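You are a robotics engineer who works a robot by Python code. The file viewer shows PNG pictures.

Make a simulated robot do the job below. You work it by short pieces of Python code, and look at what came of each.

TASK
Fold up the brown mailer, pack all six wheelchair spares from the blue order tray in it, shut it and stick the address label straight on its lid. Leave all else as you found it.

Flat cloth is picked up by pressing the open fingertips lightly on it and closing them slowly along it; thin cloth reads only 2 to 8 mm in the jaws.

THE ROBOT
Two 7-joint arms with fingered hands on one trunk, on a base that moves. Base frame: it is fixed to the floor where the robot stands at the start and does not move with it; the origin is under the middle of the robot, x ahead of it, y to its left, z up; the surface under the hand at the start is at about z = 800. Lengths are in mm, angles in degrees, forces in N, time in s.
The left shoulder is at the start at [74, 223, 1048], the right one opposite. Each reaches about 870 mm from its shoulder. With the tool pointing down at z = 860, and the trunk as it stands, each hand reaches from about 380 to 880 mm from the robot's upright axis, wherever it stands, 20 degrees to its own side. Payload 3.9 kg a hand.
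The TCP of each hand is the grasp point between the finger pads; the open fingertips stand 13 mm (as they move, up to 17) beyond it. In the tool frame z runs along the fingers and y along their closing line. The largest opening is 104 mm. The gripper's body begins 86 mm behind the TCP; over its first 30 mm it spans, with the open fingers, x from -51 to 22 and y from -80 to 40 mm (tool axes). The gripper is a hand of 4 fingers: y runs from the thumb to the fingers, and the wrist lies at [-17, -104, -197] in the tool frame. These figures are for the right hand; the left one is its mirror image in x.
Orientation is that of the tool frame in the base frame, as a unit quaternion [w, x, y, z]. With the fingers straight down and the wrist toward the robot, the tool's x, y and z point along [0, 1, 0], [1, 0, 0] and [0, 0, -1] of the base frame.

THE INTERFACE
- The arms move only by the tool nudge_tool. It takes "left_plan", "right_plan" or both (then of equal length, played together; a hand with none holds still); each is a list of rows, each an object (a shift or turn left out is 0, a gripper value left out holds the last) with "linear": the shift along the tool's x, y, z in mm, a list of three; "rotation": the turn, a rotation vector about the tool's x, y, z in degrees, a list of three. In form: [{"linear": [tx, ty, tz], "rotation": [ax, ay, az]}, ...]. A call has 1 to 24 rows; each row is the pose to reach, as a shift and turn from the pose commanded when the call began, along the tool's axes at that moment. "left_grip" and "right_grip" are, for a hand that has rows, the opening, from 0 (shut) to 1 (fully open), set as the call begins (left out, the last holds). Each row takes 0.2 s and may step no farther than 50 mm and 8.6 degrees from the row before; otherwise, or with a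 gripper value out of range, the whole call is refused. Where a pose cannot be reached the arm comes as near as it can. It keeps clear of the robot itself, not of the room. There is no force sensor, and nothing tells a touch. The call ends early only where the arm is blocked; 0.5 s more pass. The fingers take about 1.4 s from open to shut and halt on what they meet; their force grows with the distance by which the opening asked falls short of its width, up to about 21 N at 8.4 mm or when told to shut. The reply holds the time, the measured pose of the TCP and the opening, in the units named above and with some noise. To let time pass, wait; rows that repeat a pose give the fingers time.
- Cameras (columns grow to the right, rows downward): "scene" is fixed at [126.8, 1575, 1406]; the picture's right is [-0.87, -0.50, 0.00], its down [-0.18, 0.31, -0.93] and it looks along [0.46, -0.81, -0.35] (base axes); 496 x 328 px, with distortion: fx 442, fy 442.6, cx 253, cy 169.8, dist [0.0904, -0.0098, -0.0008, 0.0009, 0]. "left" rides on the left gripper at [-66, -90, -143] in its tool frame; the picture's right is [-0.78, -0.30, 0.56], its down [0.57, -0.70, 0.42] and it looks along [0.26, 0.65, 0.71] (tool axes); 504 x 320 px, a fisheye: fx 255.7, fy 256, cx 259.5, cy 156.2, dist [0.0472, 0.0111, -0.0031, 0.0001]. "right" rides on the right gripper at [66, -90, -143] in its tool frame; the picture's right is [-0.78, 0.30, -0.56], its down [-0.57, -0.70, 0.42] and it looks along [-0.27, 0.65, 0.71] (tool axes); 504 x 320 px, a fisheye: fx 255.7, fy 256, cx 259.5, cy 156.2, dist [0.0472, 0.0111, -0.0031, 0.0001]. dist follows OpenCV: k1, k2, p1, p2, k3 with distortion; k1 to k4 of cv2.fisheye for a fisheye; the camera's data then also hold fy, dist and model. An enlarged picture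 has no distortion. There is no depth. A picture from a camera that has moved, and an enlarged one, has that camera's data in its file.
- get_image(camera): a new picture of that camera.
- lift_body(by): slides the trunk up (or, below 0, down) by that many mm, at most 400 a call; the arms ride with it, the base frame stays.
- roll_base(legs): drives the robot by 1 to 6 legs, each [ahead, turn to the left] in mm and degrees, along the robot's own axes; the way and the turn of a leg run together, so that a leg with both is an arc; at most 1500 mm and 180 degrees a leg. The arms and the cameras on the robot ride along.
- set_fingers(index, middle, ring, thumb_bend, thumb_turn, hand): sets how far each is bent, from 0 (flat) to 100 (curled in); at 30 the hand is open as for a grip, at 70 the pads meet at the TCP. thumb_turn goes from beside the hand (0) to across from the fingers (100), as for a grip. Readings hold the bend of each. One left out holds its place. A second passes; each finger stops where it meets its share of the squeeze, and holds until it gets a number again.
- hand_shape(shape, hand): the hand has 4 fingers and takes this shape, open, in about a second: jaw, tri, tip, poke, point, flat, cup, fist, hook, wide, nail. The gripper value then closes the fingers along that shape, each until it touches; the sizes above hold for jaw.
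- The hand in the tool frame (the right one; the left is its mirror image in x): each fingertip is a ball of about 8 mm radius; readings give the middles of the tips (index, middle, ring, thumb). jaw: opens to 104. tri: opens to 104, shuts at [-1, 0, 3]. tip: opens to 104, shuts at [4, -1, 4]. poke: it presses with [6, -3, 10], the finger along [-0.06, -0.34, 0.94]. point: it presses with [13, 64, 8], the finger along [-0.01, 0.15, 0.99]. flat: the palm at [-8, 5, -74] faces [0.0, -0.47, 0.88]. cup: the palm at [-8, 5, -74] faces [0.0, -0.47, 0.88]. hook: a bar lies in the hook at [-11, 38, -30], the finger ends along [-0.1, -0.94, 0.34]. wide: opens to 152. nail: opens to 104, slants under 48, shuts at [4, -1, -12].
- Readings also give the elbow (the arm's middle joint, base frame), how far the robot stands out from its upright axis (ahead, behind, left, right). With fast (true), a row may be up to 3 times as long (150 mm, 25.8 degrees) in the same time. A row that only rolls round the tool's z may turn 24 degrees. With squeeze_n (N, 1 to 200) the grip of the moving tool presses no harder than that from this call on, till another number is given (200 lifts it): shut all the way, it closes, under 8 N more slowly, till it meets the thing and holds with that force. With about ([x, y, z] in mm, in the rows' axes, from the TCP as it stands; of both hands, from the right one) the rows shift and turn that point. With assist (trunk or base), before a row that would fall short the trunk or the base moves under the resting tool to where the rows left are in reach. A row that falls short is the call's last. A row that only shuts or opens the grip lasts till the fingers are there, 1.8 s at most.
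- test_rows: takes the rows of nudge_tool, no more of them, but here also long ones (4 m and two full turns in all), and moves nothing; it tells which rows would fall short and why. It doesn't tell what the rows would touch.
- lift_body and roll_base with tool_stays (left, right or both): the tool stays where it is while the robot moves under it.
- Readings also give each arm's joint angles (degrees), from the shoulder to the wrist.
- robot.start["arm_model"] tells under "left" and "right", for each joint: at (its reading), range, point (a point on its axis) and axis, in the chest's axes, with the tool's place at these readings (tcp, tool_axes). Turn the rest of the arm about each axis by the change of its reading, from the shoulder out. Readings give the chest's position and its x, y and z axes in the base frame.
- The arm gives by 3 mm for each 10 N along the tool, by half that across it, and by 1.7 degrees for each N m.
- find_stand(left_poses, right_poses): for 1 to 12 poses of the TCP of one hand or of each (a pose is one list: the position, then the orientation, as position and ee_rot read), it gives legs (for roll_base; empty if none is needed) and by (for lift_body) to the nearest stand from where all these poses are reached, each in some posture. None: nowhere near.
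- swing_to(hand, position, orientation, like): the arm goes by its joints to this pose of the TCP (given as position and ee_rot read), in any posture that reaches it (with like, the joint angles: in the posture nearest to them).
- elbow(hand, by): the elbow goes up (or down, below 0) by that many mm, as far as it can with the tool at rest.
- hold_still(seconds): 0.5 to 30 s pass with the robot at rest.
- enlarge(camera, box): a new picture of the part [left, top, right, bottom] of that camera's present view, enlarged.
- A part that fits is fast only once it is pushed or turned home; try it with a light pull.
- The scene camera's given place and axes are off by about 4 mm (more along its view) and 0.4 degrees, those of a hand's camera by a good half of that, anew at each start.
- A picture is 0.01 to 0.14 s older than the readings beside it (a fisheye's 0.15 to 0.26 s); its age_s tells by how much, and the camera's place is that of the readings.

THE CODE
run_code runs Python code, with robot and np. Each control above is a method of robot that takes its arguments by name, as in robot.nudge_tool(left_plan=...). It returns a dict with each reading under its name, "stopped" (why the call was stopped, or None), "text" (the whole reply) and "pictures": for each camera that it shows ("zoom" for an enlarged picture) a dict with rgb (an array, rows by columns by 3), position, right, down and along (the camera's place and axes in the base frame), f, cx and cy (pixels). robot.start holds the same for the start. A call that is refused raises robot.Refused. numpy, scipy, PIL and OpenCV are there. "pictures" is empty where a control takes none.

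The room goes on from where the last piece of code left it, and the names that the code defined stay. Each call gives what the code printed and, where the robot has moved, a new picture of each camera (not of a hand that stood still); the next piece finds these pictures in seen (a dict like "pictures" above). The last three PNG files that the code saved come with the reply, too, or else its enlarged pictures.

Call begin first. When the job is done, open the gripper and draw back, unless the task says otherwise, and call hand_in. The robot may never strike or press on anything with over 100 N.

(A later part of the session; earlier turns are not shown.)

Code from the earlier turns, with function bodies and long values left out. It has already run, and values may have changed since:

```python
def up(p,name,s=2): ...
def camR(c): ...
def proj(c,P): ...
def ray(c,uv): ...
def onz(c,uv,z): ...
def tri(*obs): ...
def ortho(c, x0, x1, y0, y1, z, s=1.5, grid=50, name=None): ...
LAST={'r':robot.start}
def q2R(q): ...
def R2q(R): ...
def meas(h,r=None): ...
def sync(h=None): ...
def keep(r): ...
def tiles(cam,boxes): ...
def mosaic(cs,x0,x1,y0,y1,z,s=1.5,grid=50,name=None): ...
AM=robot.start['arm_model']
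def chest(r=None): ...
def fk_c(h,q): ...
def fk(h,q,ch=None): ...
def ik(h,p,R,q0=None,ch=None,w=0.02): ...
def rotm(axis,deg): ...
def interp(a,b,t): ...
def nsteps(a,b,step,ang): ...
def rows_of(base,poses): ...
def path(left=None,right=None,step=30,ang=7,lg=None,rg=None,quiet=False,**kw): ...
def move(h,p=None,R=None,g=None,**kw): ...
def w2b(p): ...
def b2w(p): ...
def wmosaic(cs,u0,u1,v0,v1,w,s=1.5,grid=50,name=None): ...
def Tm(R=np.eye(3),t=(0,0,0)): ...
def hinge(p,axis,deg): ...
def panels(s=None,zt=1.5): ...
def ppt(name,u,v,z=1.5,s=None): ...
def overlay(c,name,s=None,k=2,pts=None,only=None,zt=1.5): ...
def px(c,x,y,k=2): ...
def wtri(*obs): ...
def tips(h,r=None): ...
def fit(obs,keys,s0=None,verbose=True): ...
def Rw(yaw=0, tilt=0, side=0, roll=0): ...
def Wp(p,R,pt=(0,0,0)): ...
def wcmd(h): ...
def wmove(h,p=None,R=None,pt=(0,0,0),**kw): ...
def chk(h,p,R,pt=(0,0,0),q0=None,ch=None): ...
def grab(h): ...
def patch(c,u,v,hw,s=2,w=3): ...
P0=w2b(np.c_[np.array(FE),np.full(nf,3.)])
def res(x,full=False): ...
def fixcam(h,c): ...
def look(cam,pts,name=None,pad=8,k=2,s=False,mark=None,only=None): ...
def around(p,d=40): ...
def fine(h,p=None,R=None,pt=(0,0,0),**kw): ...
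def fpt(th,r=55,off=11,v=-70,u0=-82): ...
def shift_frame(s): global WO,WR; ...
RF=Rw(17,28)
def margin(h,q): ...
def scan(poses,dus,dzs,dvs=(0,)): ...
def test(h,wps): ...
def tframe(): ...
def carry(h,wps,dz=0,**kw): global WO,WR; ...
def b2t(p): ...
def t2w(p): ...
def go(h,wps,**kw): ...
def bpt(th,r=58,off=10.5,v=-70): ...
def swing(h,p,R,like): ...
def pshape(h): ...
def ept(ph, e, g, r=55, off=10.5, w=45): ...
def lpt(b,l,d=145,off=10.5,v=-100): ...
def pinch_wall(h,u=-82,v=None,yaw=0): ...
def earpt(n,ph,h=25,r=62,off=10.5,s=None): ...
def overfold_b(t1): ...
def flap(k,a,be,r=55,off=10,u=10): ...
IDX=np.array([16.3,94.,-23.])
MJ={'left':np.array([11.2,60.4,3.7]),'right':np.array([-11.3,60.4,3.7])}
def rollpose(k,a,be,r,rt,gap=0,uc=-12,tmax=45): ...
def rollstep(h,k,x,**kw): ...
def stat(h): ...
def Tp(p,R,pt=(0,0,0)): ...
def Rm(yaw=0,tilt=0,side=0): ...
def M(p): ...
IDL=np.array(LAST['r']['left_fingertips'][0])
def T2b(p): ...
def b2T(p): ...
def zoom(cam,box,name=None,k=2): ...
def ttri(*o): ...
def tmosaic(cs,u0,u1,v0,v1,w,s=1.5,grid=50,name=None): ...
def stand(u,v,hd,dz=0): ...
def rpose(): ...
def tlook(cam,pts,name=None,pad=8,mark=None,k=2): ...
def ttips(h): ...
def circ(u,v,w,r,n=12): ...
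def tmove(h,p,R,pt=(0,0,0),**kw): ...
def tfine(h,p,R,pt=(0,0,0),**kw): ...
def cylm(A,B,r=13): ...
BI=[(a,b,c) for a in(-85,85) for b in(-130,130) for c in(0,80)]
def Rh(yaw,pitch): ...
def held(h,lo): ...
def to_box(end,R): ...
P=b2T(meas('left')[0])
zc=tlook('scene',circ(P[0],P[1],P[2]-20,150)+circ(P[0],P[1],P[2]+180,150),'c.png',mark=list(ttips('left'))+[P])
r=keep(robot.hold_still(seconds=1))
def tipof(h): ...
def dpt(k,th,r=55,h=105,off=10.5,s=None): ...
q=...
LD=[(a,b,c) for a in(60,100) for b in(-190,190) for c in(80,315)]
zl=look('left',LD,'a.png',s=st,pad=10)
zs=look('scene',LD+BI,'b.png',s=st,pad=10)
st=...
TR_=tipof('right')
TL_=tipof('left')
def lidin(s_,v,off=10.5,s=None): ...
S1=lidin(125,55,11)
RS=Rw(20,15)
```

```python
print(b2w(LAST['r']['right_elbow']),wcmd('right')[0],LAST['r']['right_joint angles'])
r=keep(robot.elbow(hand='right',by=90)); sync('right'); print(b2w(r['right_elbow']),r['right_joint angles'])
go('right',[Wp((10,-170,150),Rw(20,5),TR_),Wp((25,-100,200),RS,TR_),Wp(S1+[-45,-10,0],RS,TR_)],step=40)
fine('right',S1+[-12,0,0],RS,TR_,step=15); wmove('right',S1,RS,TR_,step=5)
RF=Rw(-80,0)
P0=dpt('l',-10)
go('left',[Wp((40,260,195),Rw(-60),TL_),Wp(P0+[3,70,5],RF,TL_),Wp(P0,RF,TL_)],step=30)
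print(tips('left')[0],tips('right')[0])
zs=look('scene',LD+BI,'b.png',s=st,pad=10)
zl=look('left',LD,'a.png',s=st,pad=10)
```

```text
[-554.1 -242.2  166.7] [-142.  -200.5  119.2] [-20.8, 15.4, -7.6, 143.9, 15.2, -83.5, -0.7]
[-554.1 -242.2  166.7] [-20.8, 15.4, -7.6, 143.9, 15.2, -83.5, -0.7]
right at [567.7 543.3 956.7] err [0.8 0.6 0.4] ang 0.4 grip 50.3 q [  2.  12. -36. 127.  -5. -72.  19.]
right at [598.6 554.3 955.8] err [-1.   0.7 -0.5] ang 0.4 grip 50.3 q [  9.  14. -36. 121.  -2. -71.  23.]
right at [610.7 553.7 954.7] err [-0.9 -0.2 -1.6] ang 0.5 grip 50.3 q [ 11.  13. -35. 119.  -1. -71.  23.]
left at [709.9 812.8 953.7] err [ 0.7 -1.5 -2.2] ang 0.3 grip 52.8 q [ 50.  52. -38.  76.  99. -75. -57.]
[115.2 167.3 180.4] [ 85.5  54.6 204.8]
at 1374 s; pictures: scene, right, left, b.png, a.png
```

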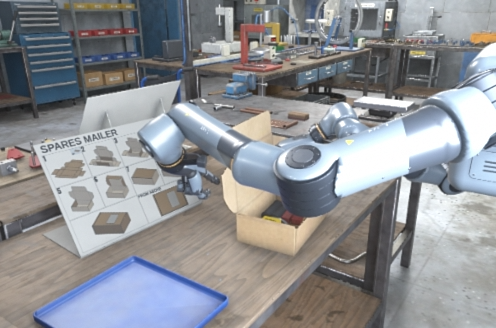

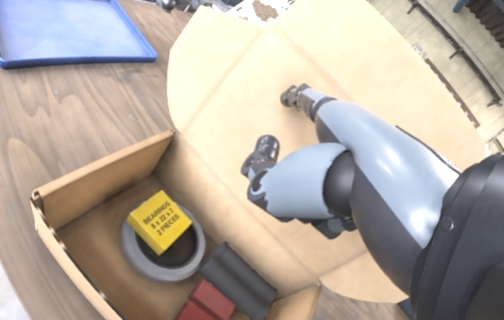

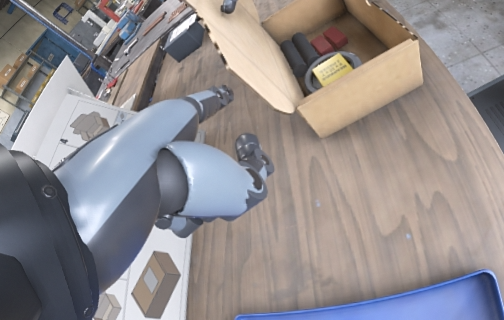

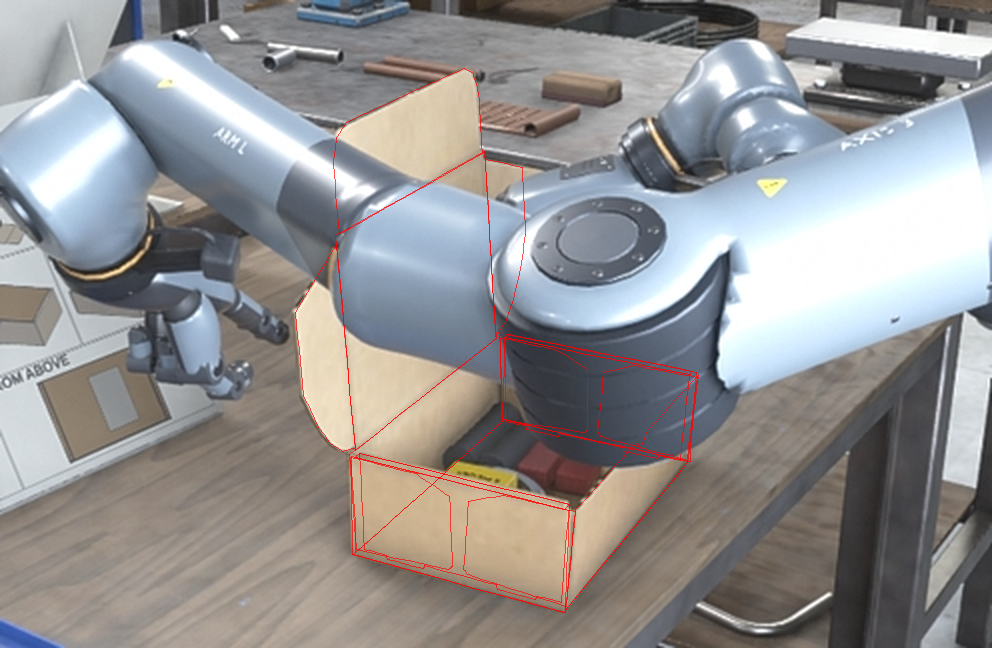

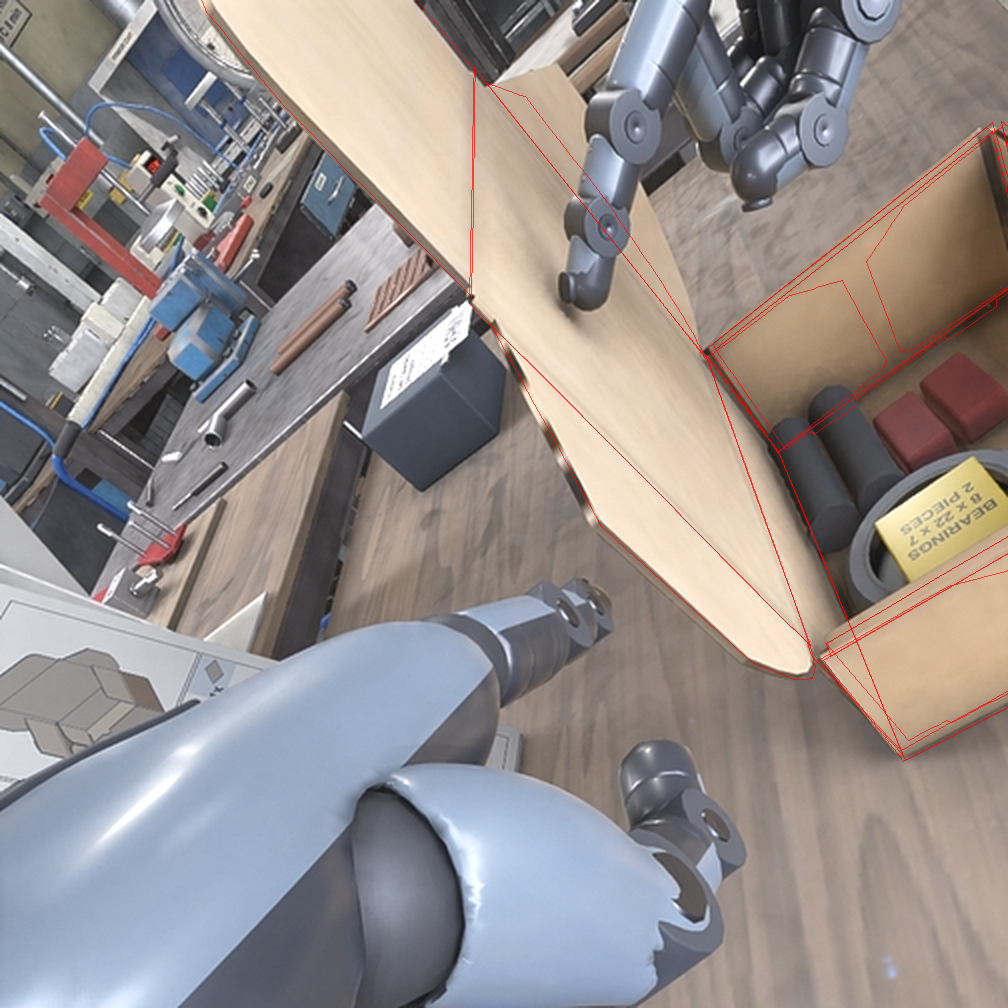

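```python
go('left',[Wp(dpt('l',t),RF,TL_) for t in range(0,91,10)],step=10)
print(tips('left')[0],dpt('l',90))
s2={**st,'dl':90}
LL=[(a,b,c) for a in(0,100) for b in(20,190) for c in(60,260)]
zl=look('left',LL+BI,'a.png',s=s2,pad=10)
zr=look('right',LL+BI,'b.png',s=s2,pad=10)
```

```text
left at [638.3 772.3 961. ] err [ 2.6  1.7 -1.1] ang 0.4 grip 48.7 q [ 40.  61. -36. 101.  96. -69. -43.]
[ 43.7 132.6 185.1] [ 40.1 127.  188.6]
at 1377 s; pictures: scene, right, left, a.png, b.png
```

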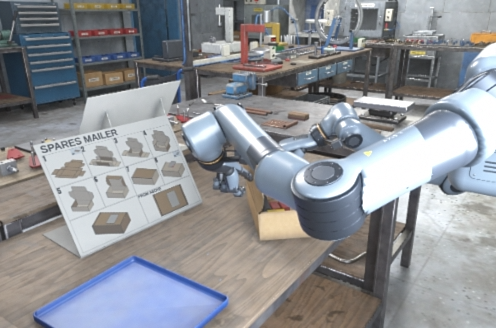

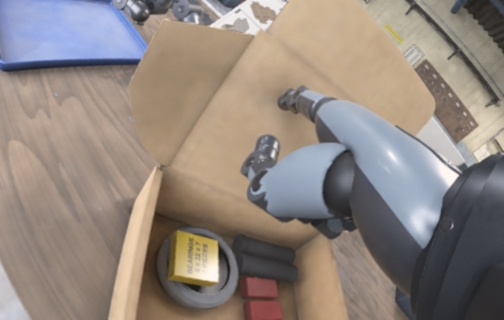

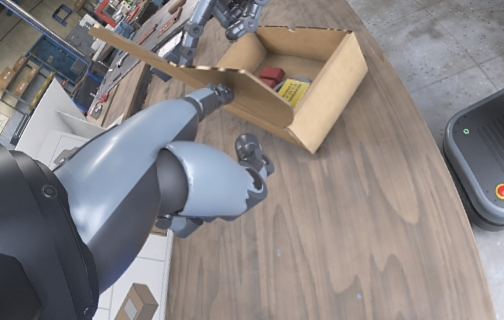

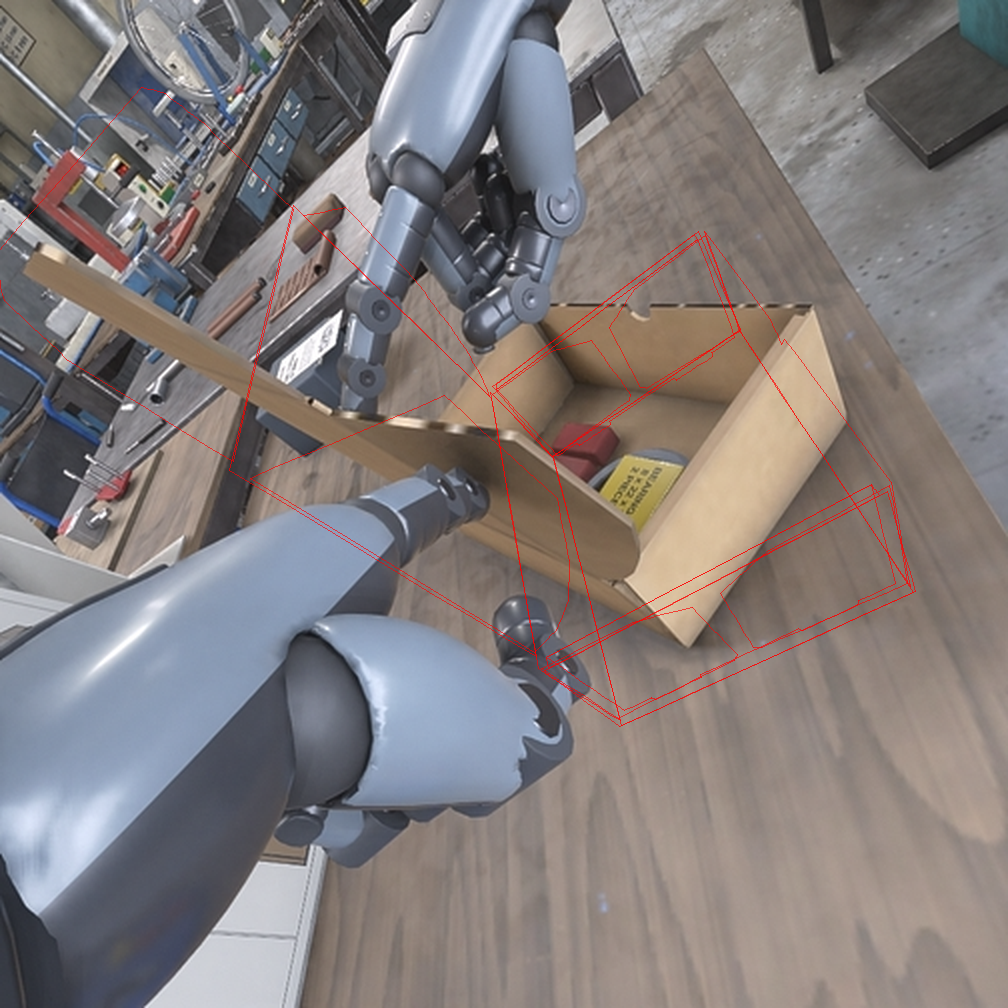

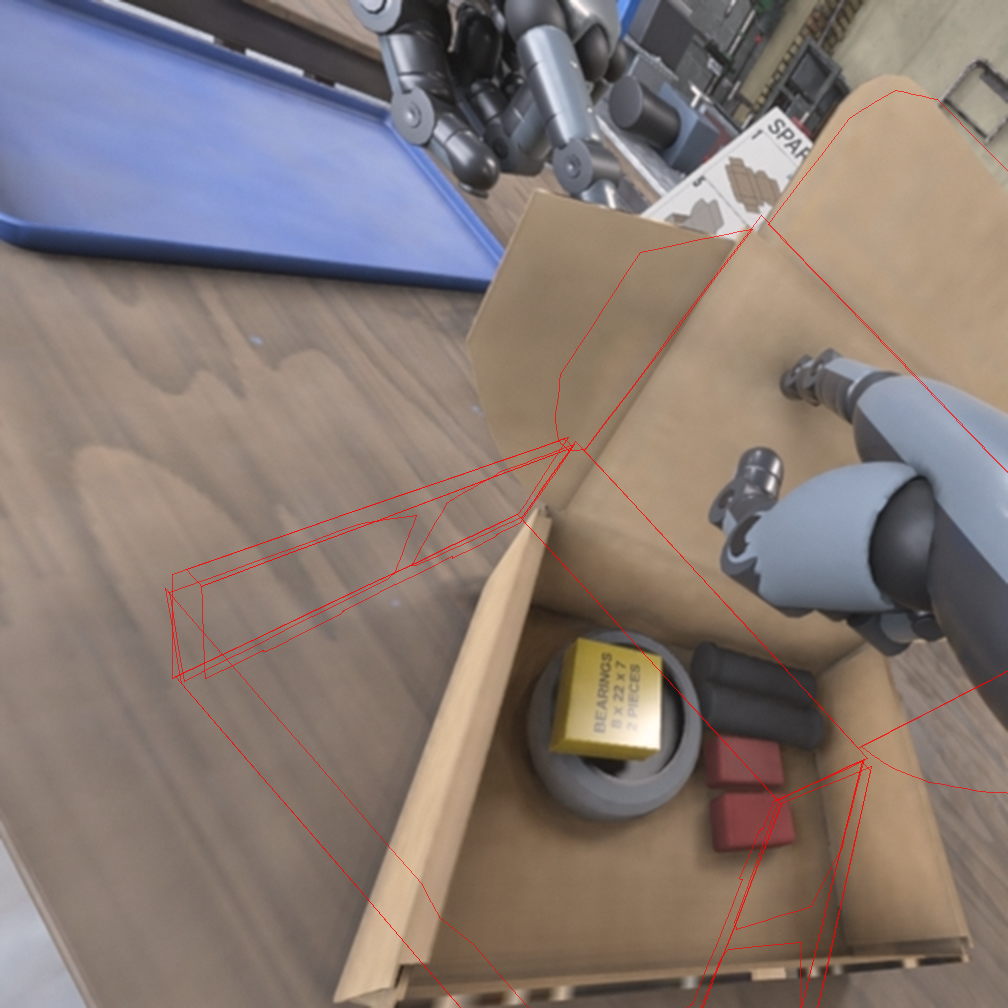

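```python
wmove('left',dpt('l',90)+[25,45,5],RF,TL_,step=10)
wmove('right',S1+[-45,-25,0],RS,TR_,step=10)
wmove('left',(60,280,215),RF,TL_,step=25)
s2={**st,'u':15,'v':-55,'yaw':37}
BI2=[ppt('base',a,b,c,s2) for a in(-90,95) for b in(-140,140) for c in(0,85)]
LD2=[ppt('base',90,b,c,s2) for b in(-190,190) for c in(80,260)]
zl=look('left',BI2+LD2,'a.png',s=s2,pad=10)
zr=look('right',BI2+LD2,'b.png',s=s2,pad=10)
zs=look('scene',BI2+LD2,'c.png',s=s2,pad=10)
```

```text
left at [661.1 817.2 965.1] err [ 1.5  1.  -2. ] ang 0.4 grip 50.6 q [ 41.  60. -34.  92. 100. -73. -51.]
right at [566.9 527.8 957.2] err [-0.4  0.1  0.9] ang 0.3 grip 53.6 q [  3.  17. -35. 129.  -2. -71.  22.]
left at [652.2 923.9 986.7] err [ 0.5 -0.1 -1.8] ang 0.4 grip 50.6 q [ 39.  68. -28.  83. 108. -81. -63.]
at 1382 s; pictures: scene, right, left, a.png, b.png, c.png
```

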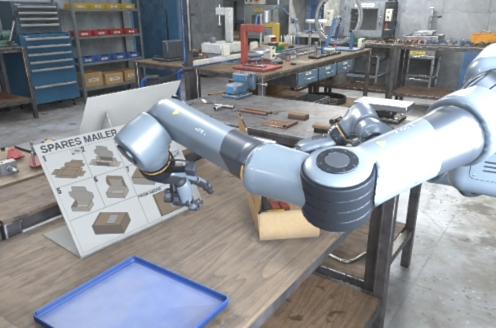

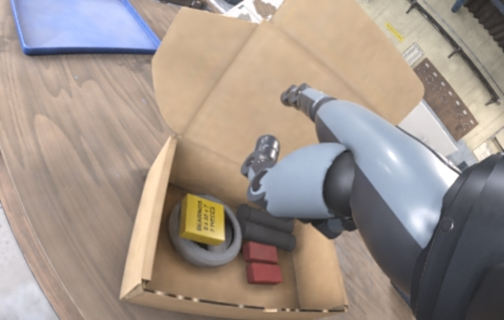

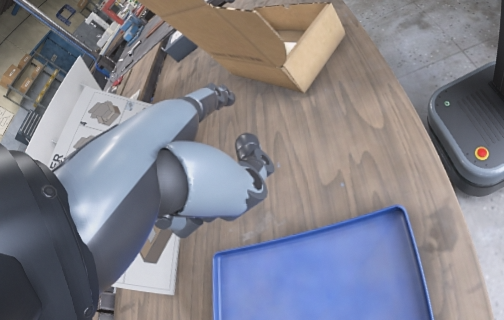

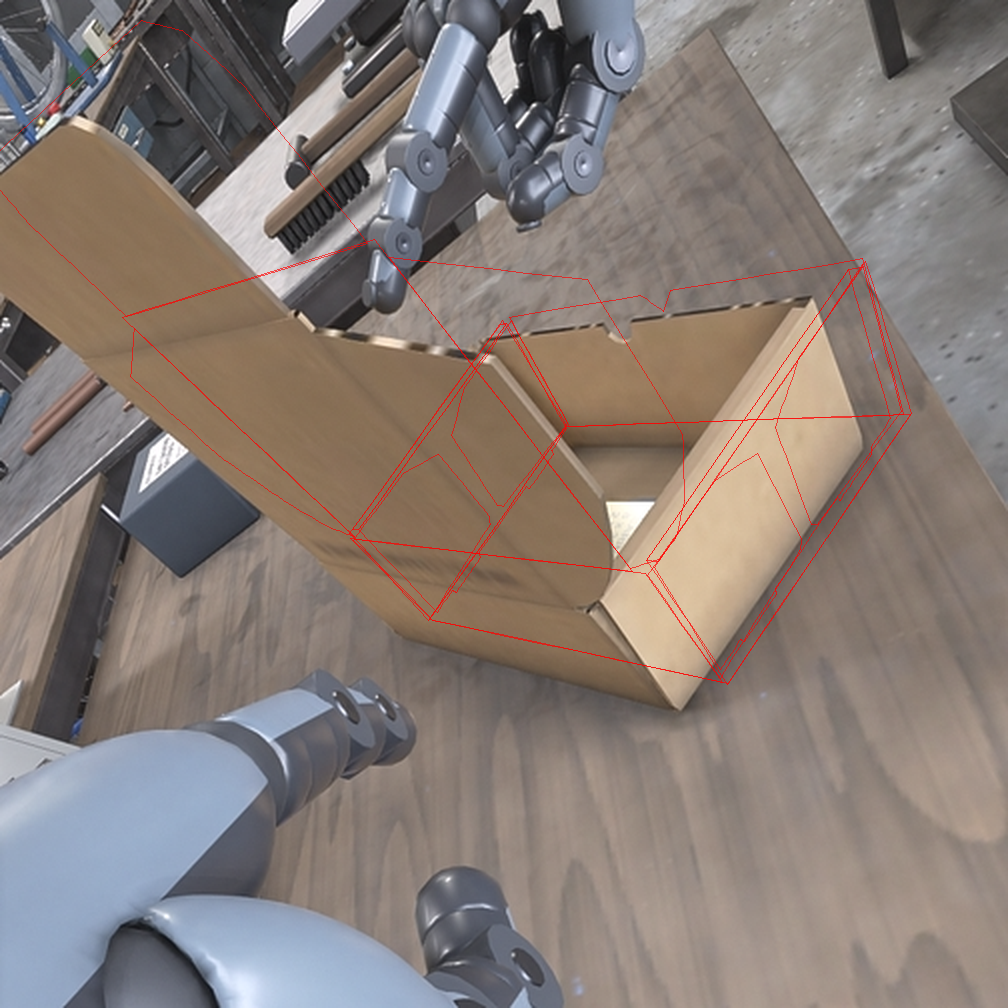

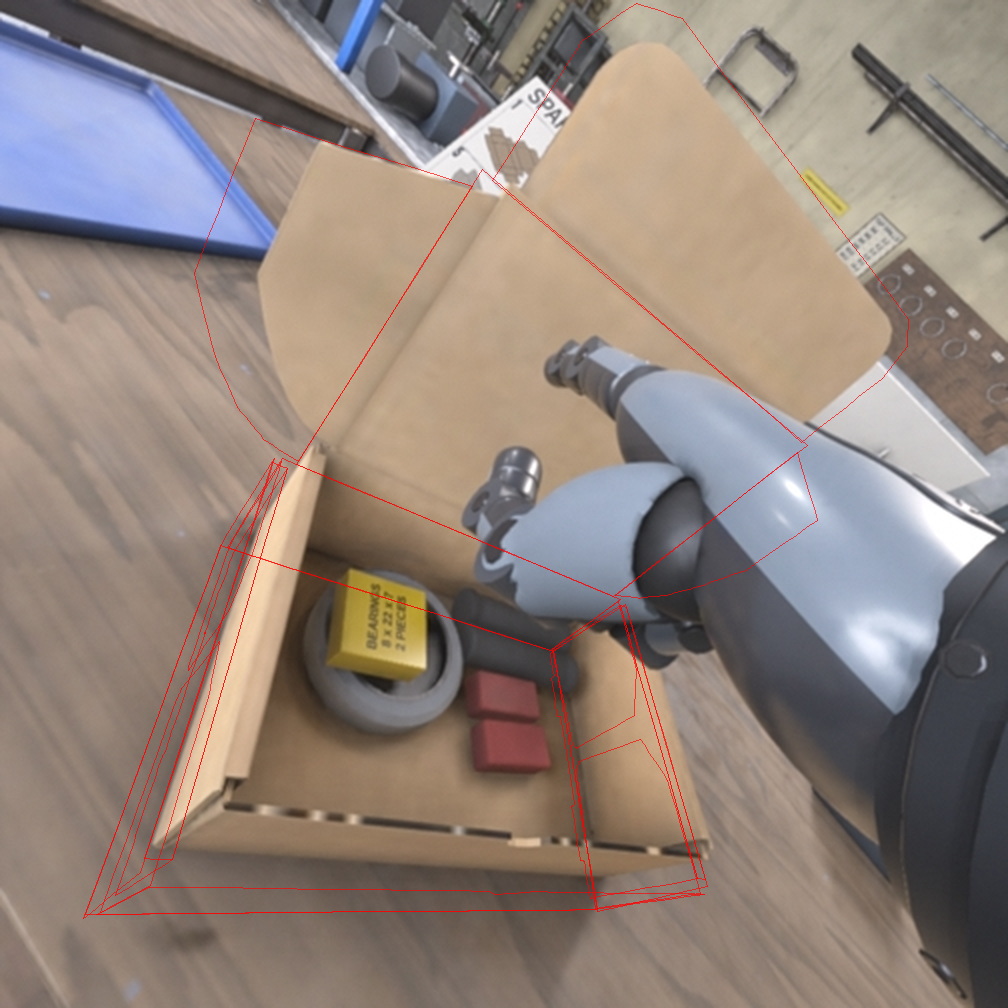

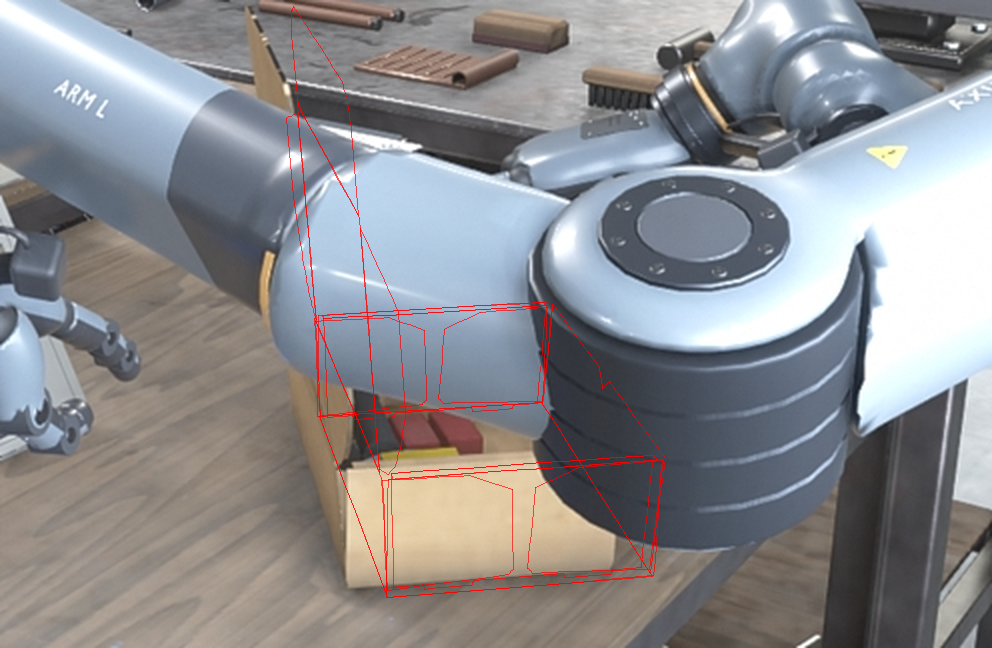

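```python
obs=[(zl,681,711,'sl',83,128.5,0),(zl,862,446,'sl',-83,128.5,0),(zl,815,302,'sl',-83,207,0),(zl,598,608,'sl',83,207,0),(zl,620,341,'f',-150,0,1.5),
     (zr,153,845,'sl',-83,128.5,0),(zr,708,856,'sr',-83,-207,0),(zs,347,587,'sl',83,128.5,0),(zs,614,570,'sl',-83,128.5,0),
     (zl,297,315,'lid',319.5,117.5,1.5),(zl,492,358,'dl',288.5,186,1.5),(zr,321,143,'dl',288.5,186,1.5),(zr,258,277,'dl',230,186,1.5),(zr,508,190,'lid',319.5,117.5,1.5)]
st=shift_frame(fit(obs,['u','v','yaw','lid','dl'],s2))
overlay(zl,'a.png',st); overlay(zr,'b.png',st)
print(st, wcmd('right')[0], wcmd('left')[0], b2w(chest()[0]))
```

```text
{'u': 39.5, 'v': -57.1, 'yaw': 35.8, 'lid': -4.1, 'dl': 6.4} res [2.3 1.5 0.6 2.1 2.9 1.4 4.5 0.5 1.2 0.5 1.1 1.2 1.2 3.4]
box in table frame [79.8 76.5  0. ] yaw 42.8
{'f': 87, 'b': 87, 'lid': -4.1, 'ebr': 90, 'sr': 90, 'efr': 90, 'pr': 90, 'ir': 90, 'sl': 90, 'ebl': 90, 'efl': 90, 'pl': 90, 'il': 90, 'dl': 6.4} [-35.4  78.2 156.6] [271.9 342.3 188.8] [-400.5  424.1  436.8]
at 1382 s; pictures: a.png, b.png
```

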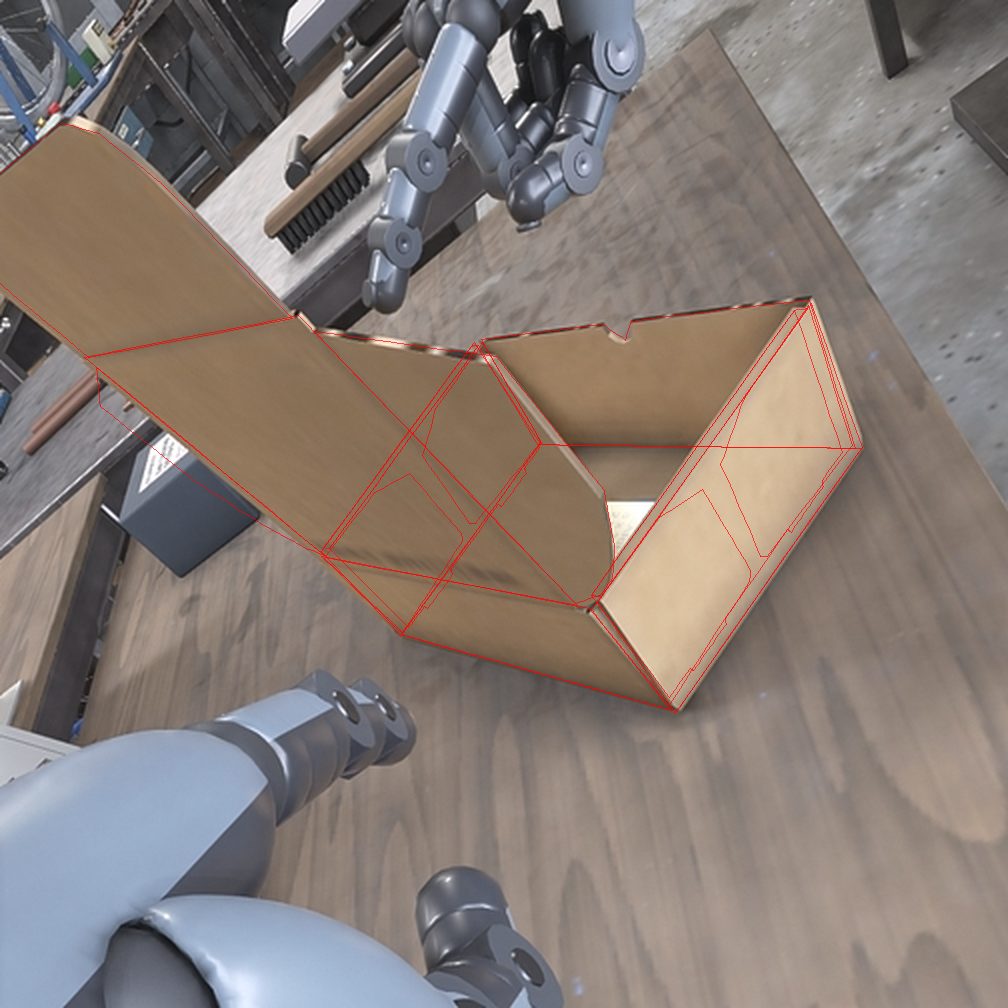

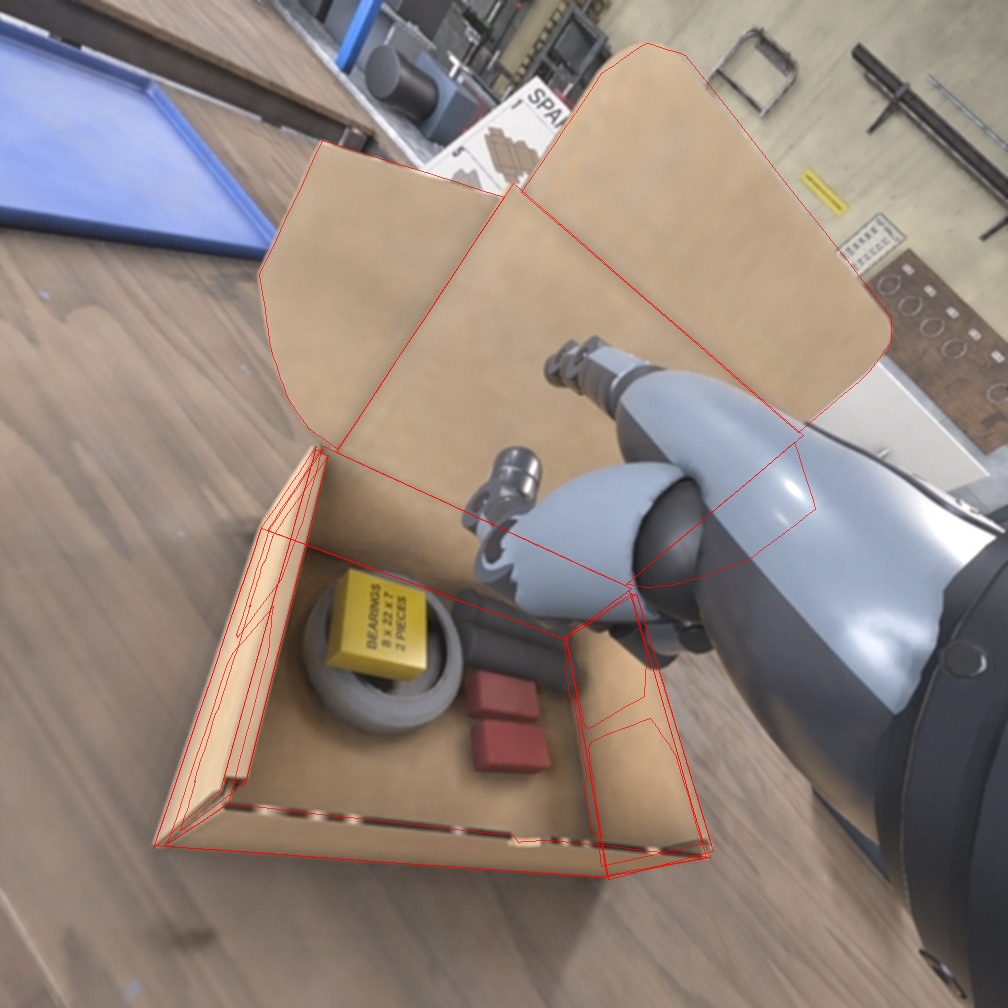

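```python
wmove('right',(-45,20,160),Rw(-10,5),step=25)
keep(robot.hand_shape(shape='jaw',hand='right')); move('right',g=0.12,squeeze_n=200,quiet=True); keep(robot.hold_still(seconds=0.5))
print(LAST['r']['right_fingertips'])
MR=np.array(LAST['r']['right_fingertips'][1],float)
RHd=Rw(0,-8,-3)
go('right',[Wp((-21,-54,120),RHd,MR),Wp((-21,-54,60),RHd,MR)],step=25)
fine('right',(-21,-54,38),RHd,MR,step=10); print(tips('right'))
zr=look('right',[(a,b,c) for a in(-70,40) for b in(-110,20) for c in(0,50)],'a.png',s=False,mark=[(-21,-54,18),(-21,-35,18)])
wmove('right',(-21,-54,19),RHd,MR,step=5); stat('right')
TL_=tipof('left')
def dp(k,th,d=0,r=58,h=75): return dpt(k,th,r,h,s={**st,'lid':st['lid']+d})
P0=dp('l',-8)
go('left',[Wp(P0+[25,80,25],RF,TL_),Wp(P0,RF,TL_)],step=30)
zl=look('left',LL+BI,'b.png',s=st,pad=10)
```

```text
right at [594.3 475.9 960. ] err [-0.6  0.3  0.3] ang 0.3 grip 50.6 q [ 12.  22. -24. 125.  20. -82.  12.]
[[7.9, 13.5, 4.3], [-11.4, 14.0, 3.1], [-30.6, 15.3, 0.1], [0.1, -14.2, 0.9]]
right at [639.8 433.3 863.9] err [-1.3  0.9 -0.2] ang 0.3 grip 14.1 q [ 20.  25. -25. 102.  31. -78.  -3.]
right at [641.8 433.  842.8] err [0.7 0.6 0.7] ang 0.1 grip 14.1 q [ 19.  25. -26. 100.  31. -75.  -4.]
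[[-20.7 -34.8  36.6]
 [-20.1 -54.   38.7]
 [-18.3 -73.   42.4]
 [-47.7 -42.2  44.2]]
right at [644.4 434.4 832.9] err [3.3 2.  9.8] ang 1.2 grip 14.6 q [ 19.  24. -27.  98.  30. -72.  -4.]
err [ 3.8 -0.4  9.8] ang 1.2 grip 14.6
[[-21.  -34.6  29.7]
 [-17.1 -54.4  29. ]
 [-15.4 -73.5  32.8]
 [-45.7 -42.5  33. ]]
left at [571.1 772.6 927.4] err [-0.4  1.6 -0.1] ang 0.2 grip 50.8 q [ 21.  74. -38. 127.  60. -49.  13.]
at 1395 s; pictures: scene, right, left, a.png, b.png
```

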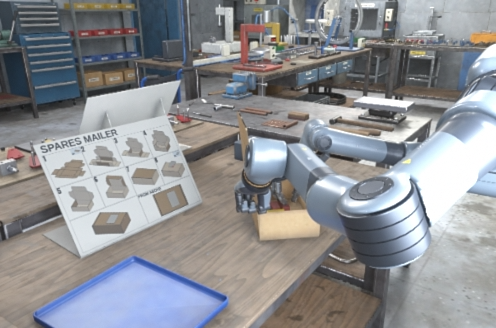

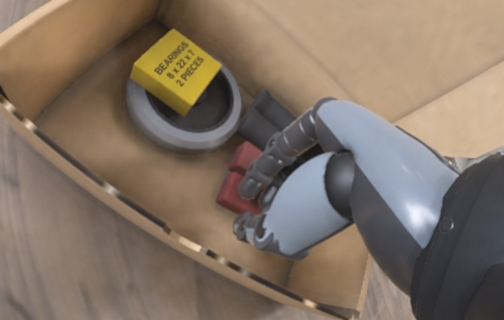

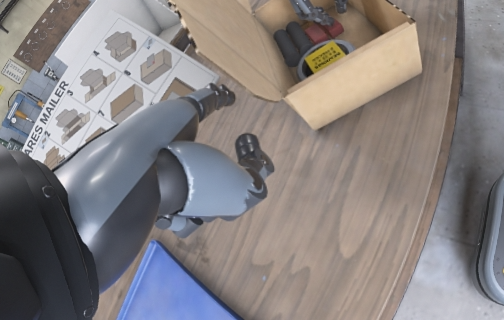

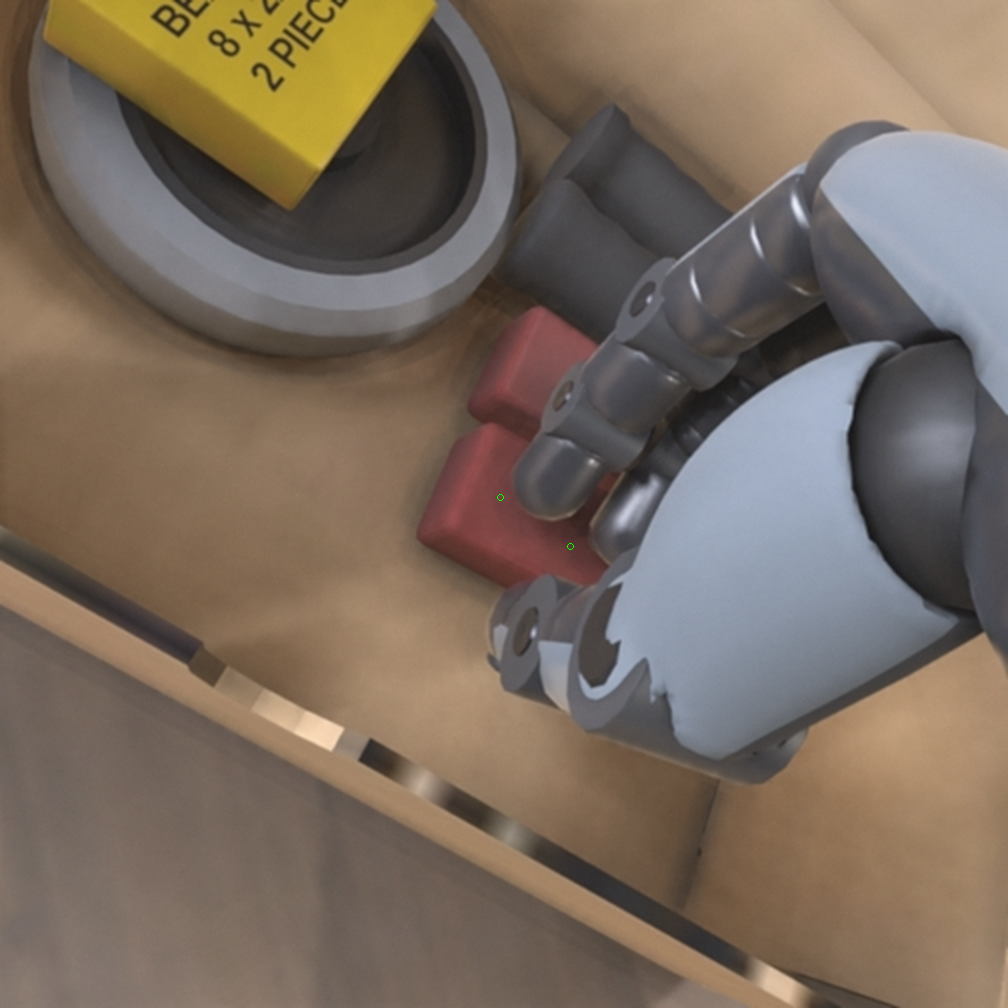

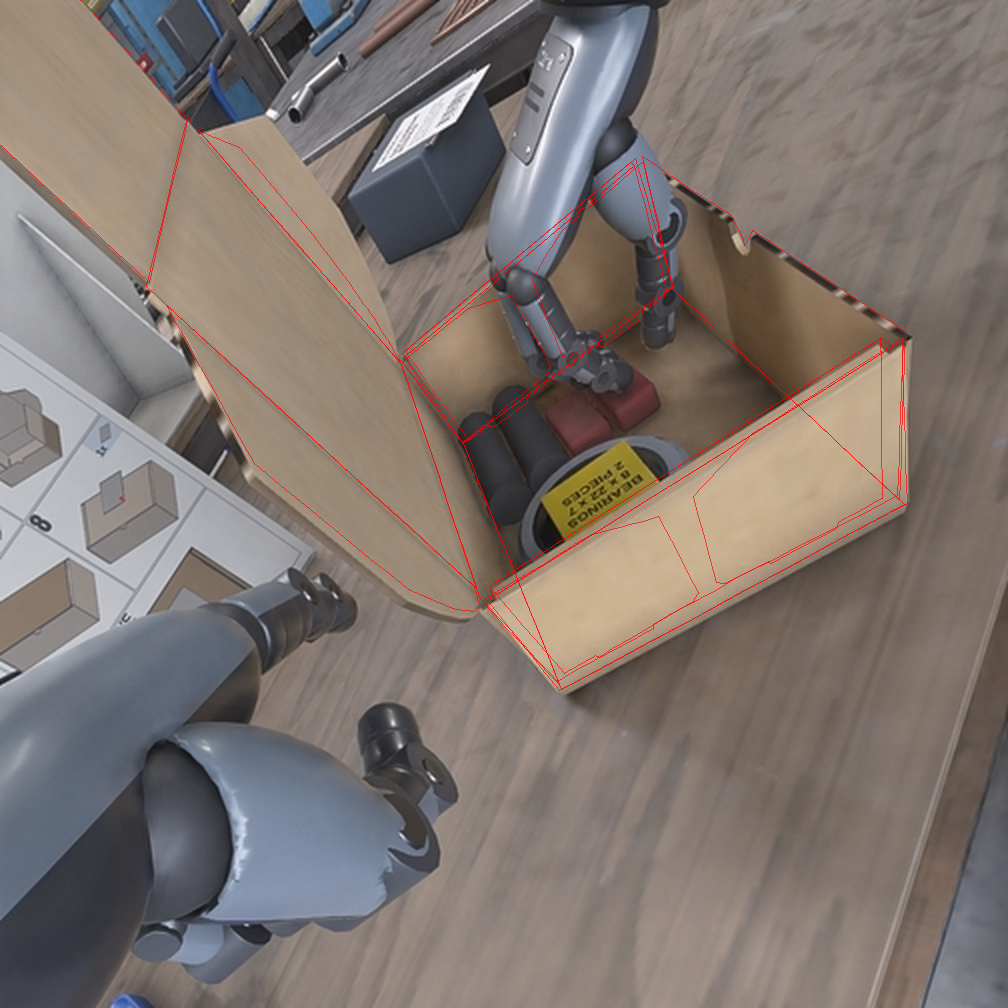

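```python
PATH1=[(5,0),(15,6),(25,12),(35,14),(45,13),(60,10),(75,5)]
test('left',[Wp(dp('l',t,d),RF,TL_) for t,d in PATH1+[(90,0),(105,0),(120,0)]])
go('left',[Wp(dp('l',t,d),RF,TL_) for t,d in PATH1],step=7)
print(tips('left')[0],dp('l',75,5))
s2={**st,'dl':75,'lid':st['lid']+5}
zl=look('left',LL+BI,'a.png',s=s2,pad=10)
zs=look('scene',LD+BI,'b.png',s=s2,pad=10)
```

```text
every row is in reach
left fingertips at the last pose, as now bent (base frame): [[619.0, 589.0, 959.0], [563.0, 679.0, 991.0], [575.0, 694.0, 997.0], [570.0, 632.0, 962.0]]
left at [527.  699.9 931.5] err [-1.   0.7 -0.8] ang 0.4 grip 48.2 q [ 21.  66. -44. 136.  44. -57.  26.]
[ 38.  145.4 152.5] [ 35.6 141.7 156.3]
at 1399 s; pictures: scene, left, a.png, b.png
```

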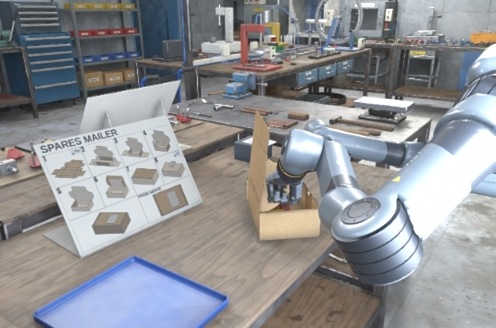

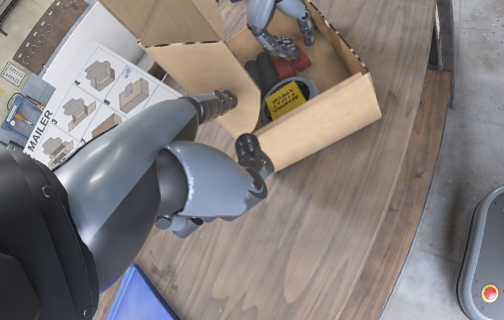

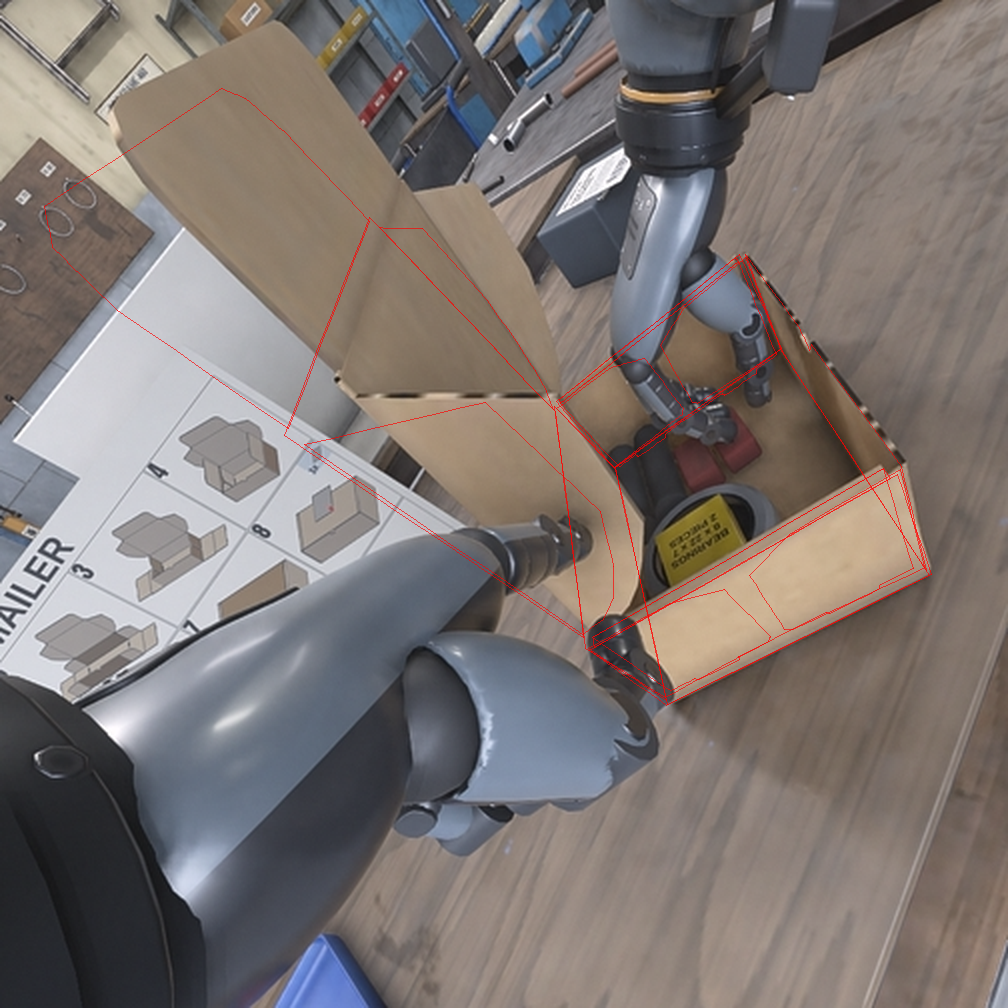

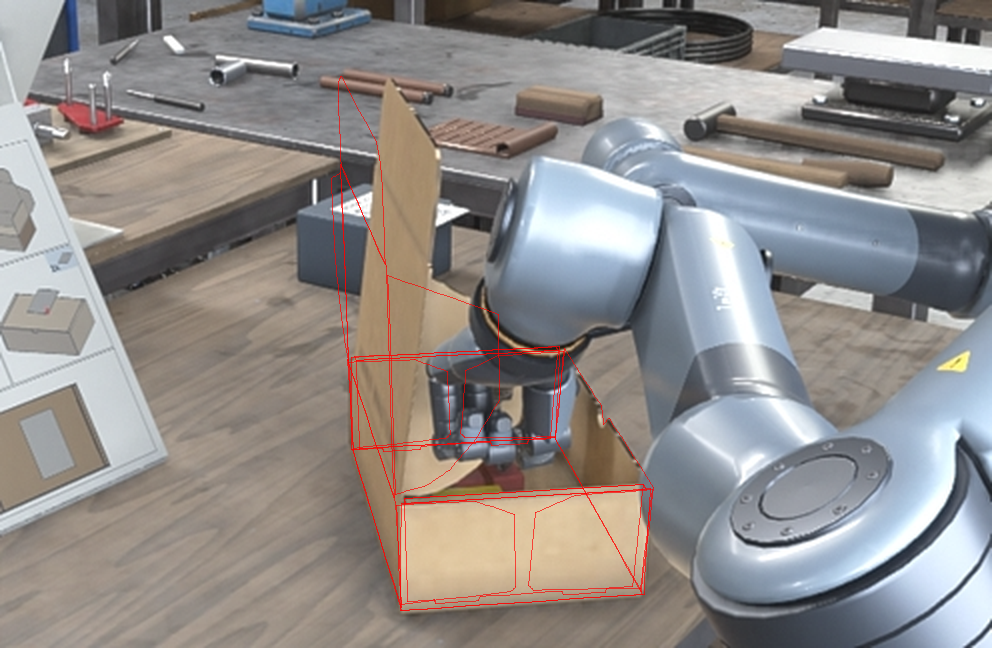

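```python
s3=fit([(zl,337,377,'lid',319.5,117.5,1.5),(zl,558,397,'dl',288.5,186,1.5),(zl,643,515,'dl',230,186,1.5),(zl,400,180,'lid',319.5,-117.5,1.5),(zs,431,266,'lid',319.5,117.5,1.5)],['lid','dl'],s2)
def inpanel(n,p,s): return (np.linalg.inv(panels(s)[0][n])@np.r_[p,1])[:3]
c=inpanel('dl',tips('left')[0],s3); print(c)
r_,h_=c[1]-116.5,c[0]-160
off_=1.5-c[2]
W=[Wp(dpt('l',t,r_,h_,off_,{**st,'lid':l}),RF,tipof('left')) for t,l in [(80,s3['lid']-3),(90,6),(105,3),(118,2)]]
go('left',W,step=7)
s2={**st,'dl':118,'lid':2}
zl=look('left',LL+BI,'a.png',s=s2,pad=10)
zr=look('right',LL,'b.png',s=s2,pad=10)
```

```text
{'lid': 11.0, 'dl': 73.7} res [3.3 2.  1.2 2.3 0.5]
[239.1 160.6 -15.8]
left at [548.8 675.2 939. ] err [-1.4  1.   1.1] ang 0.2 grip 50.7 q [ 27.  60. -46. 131.  45. -60.  27.]
at 1400 s; pictures: scene, right, left, a.png, b.png
```

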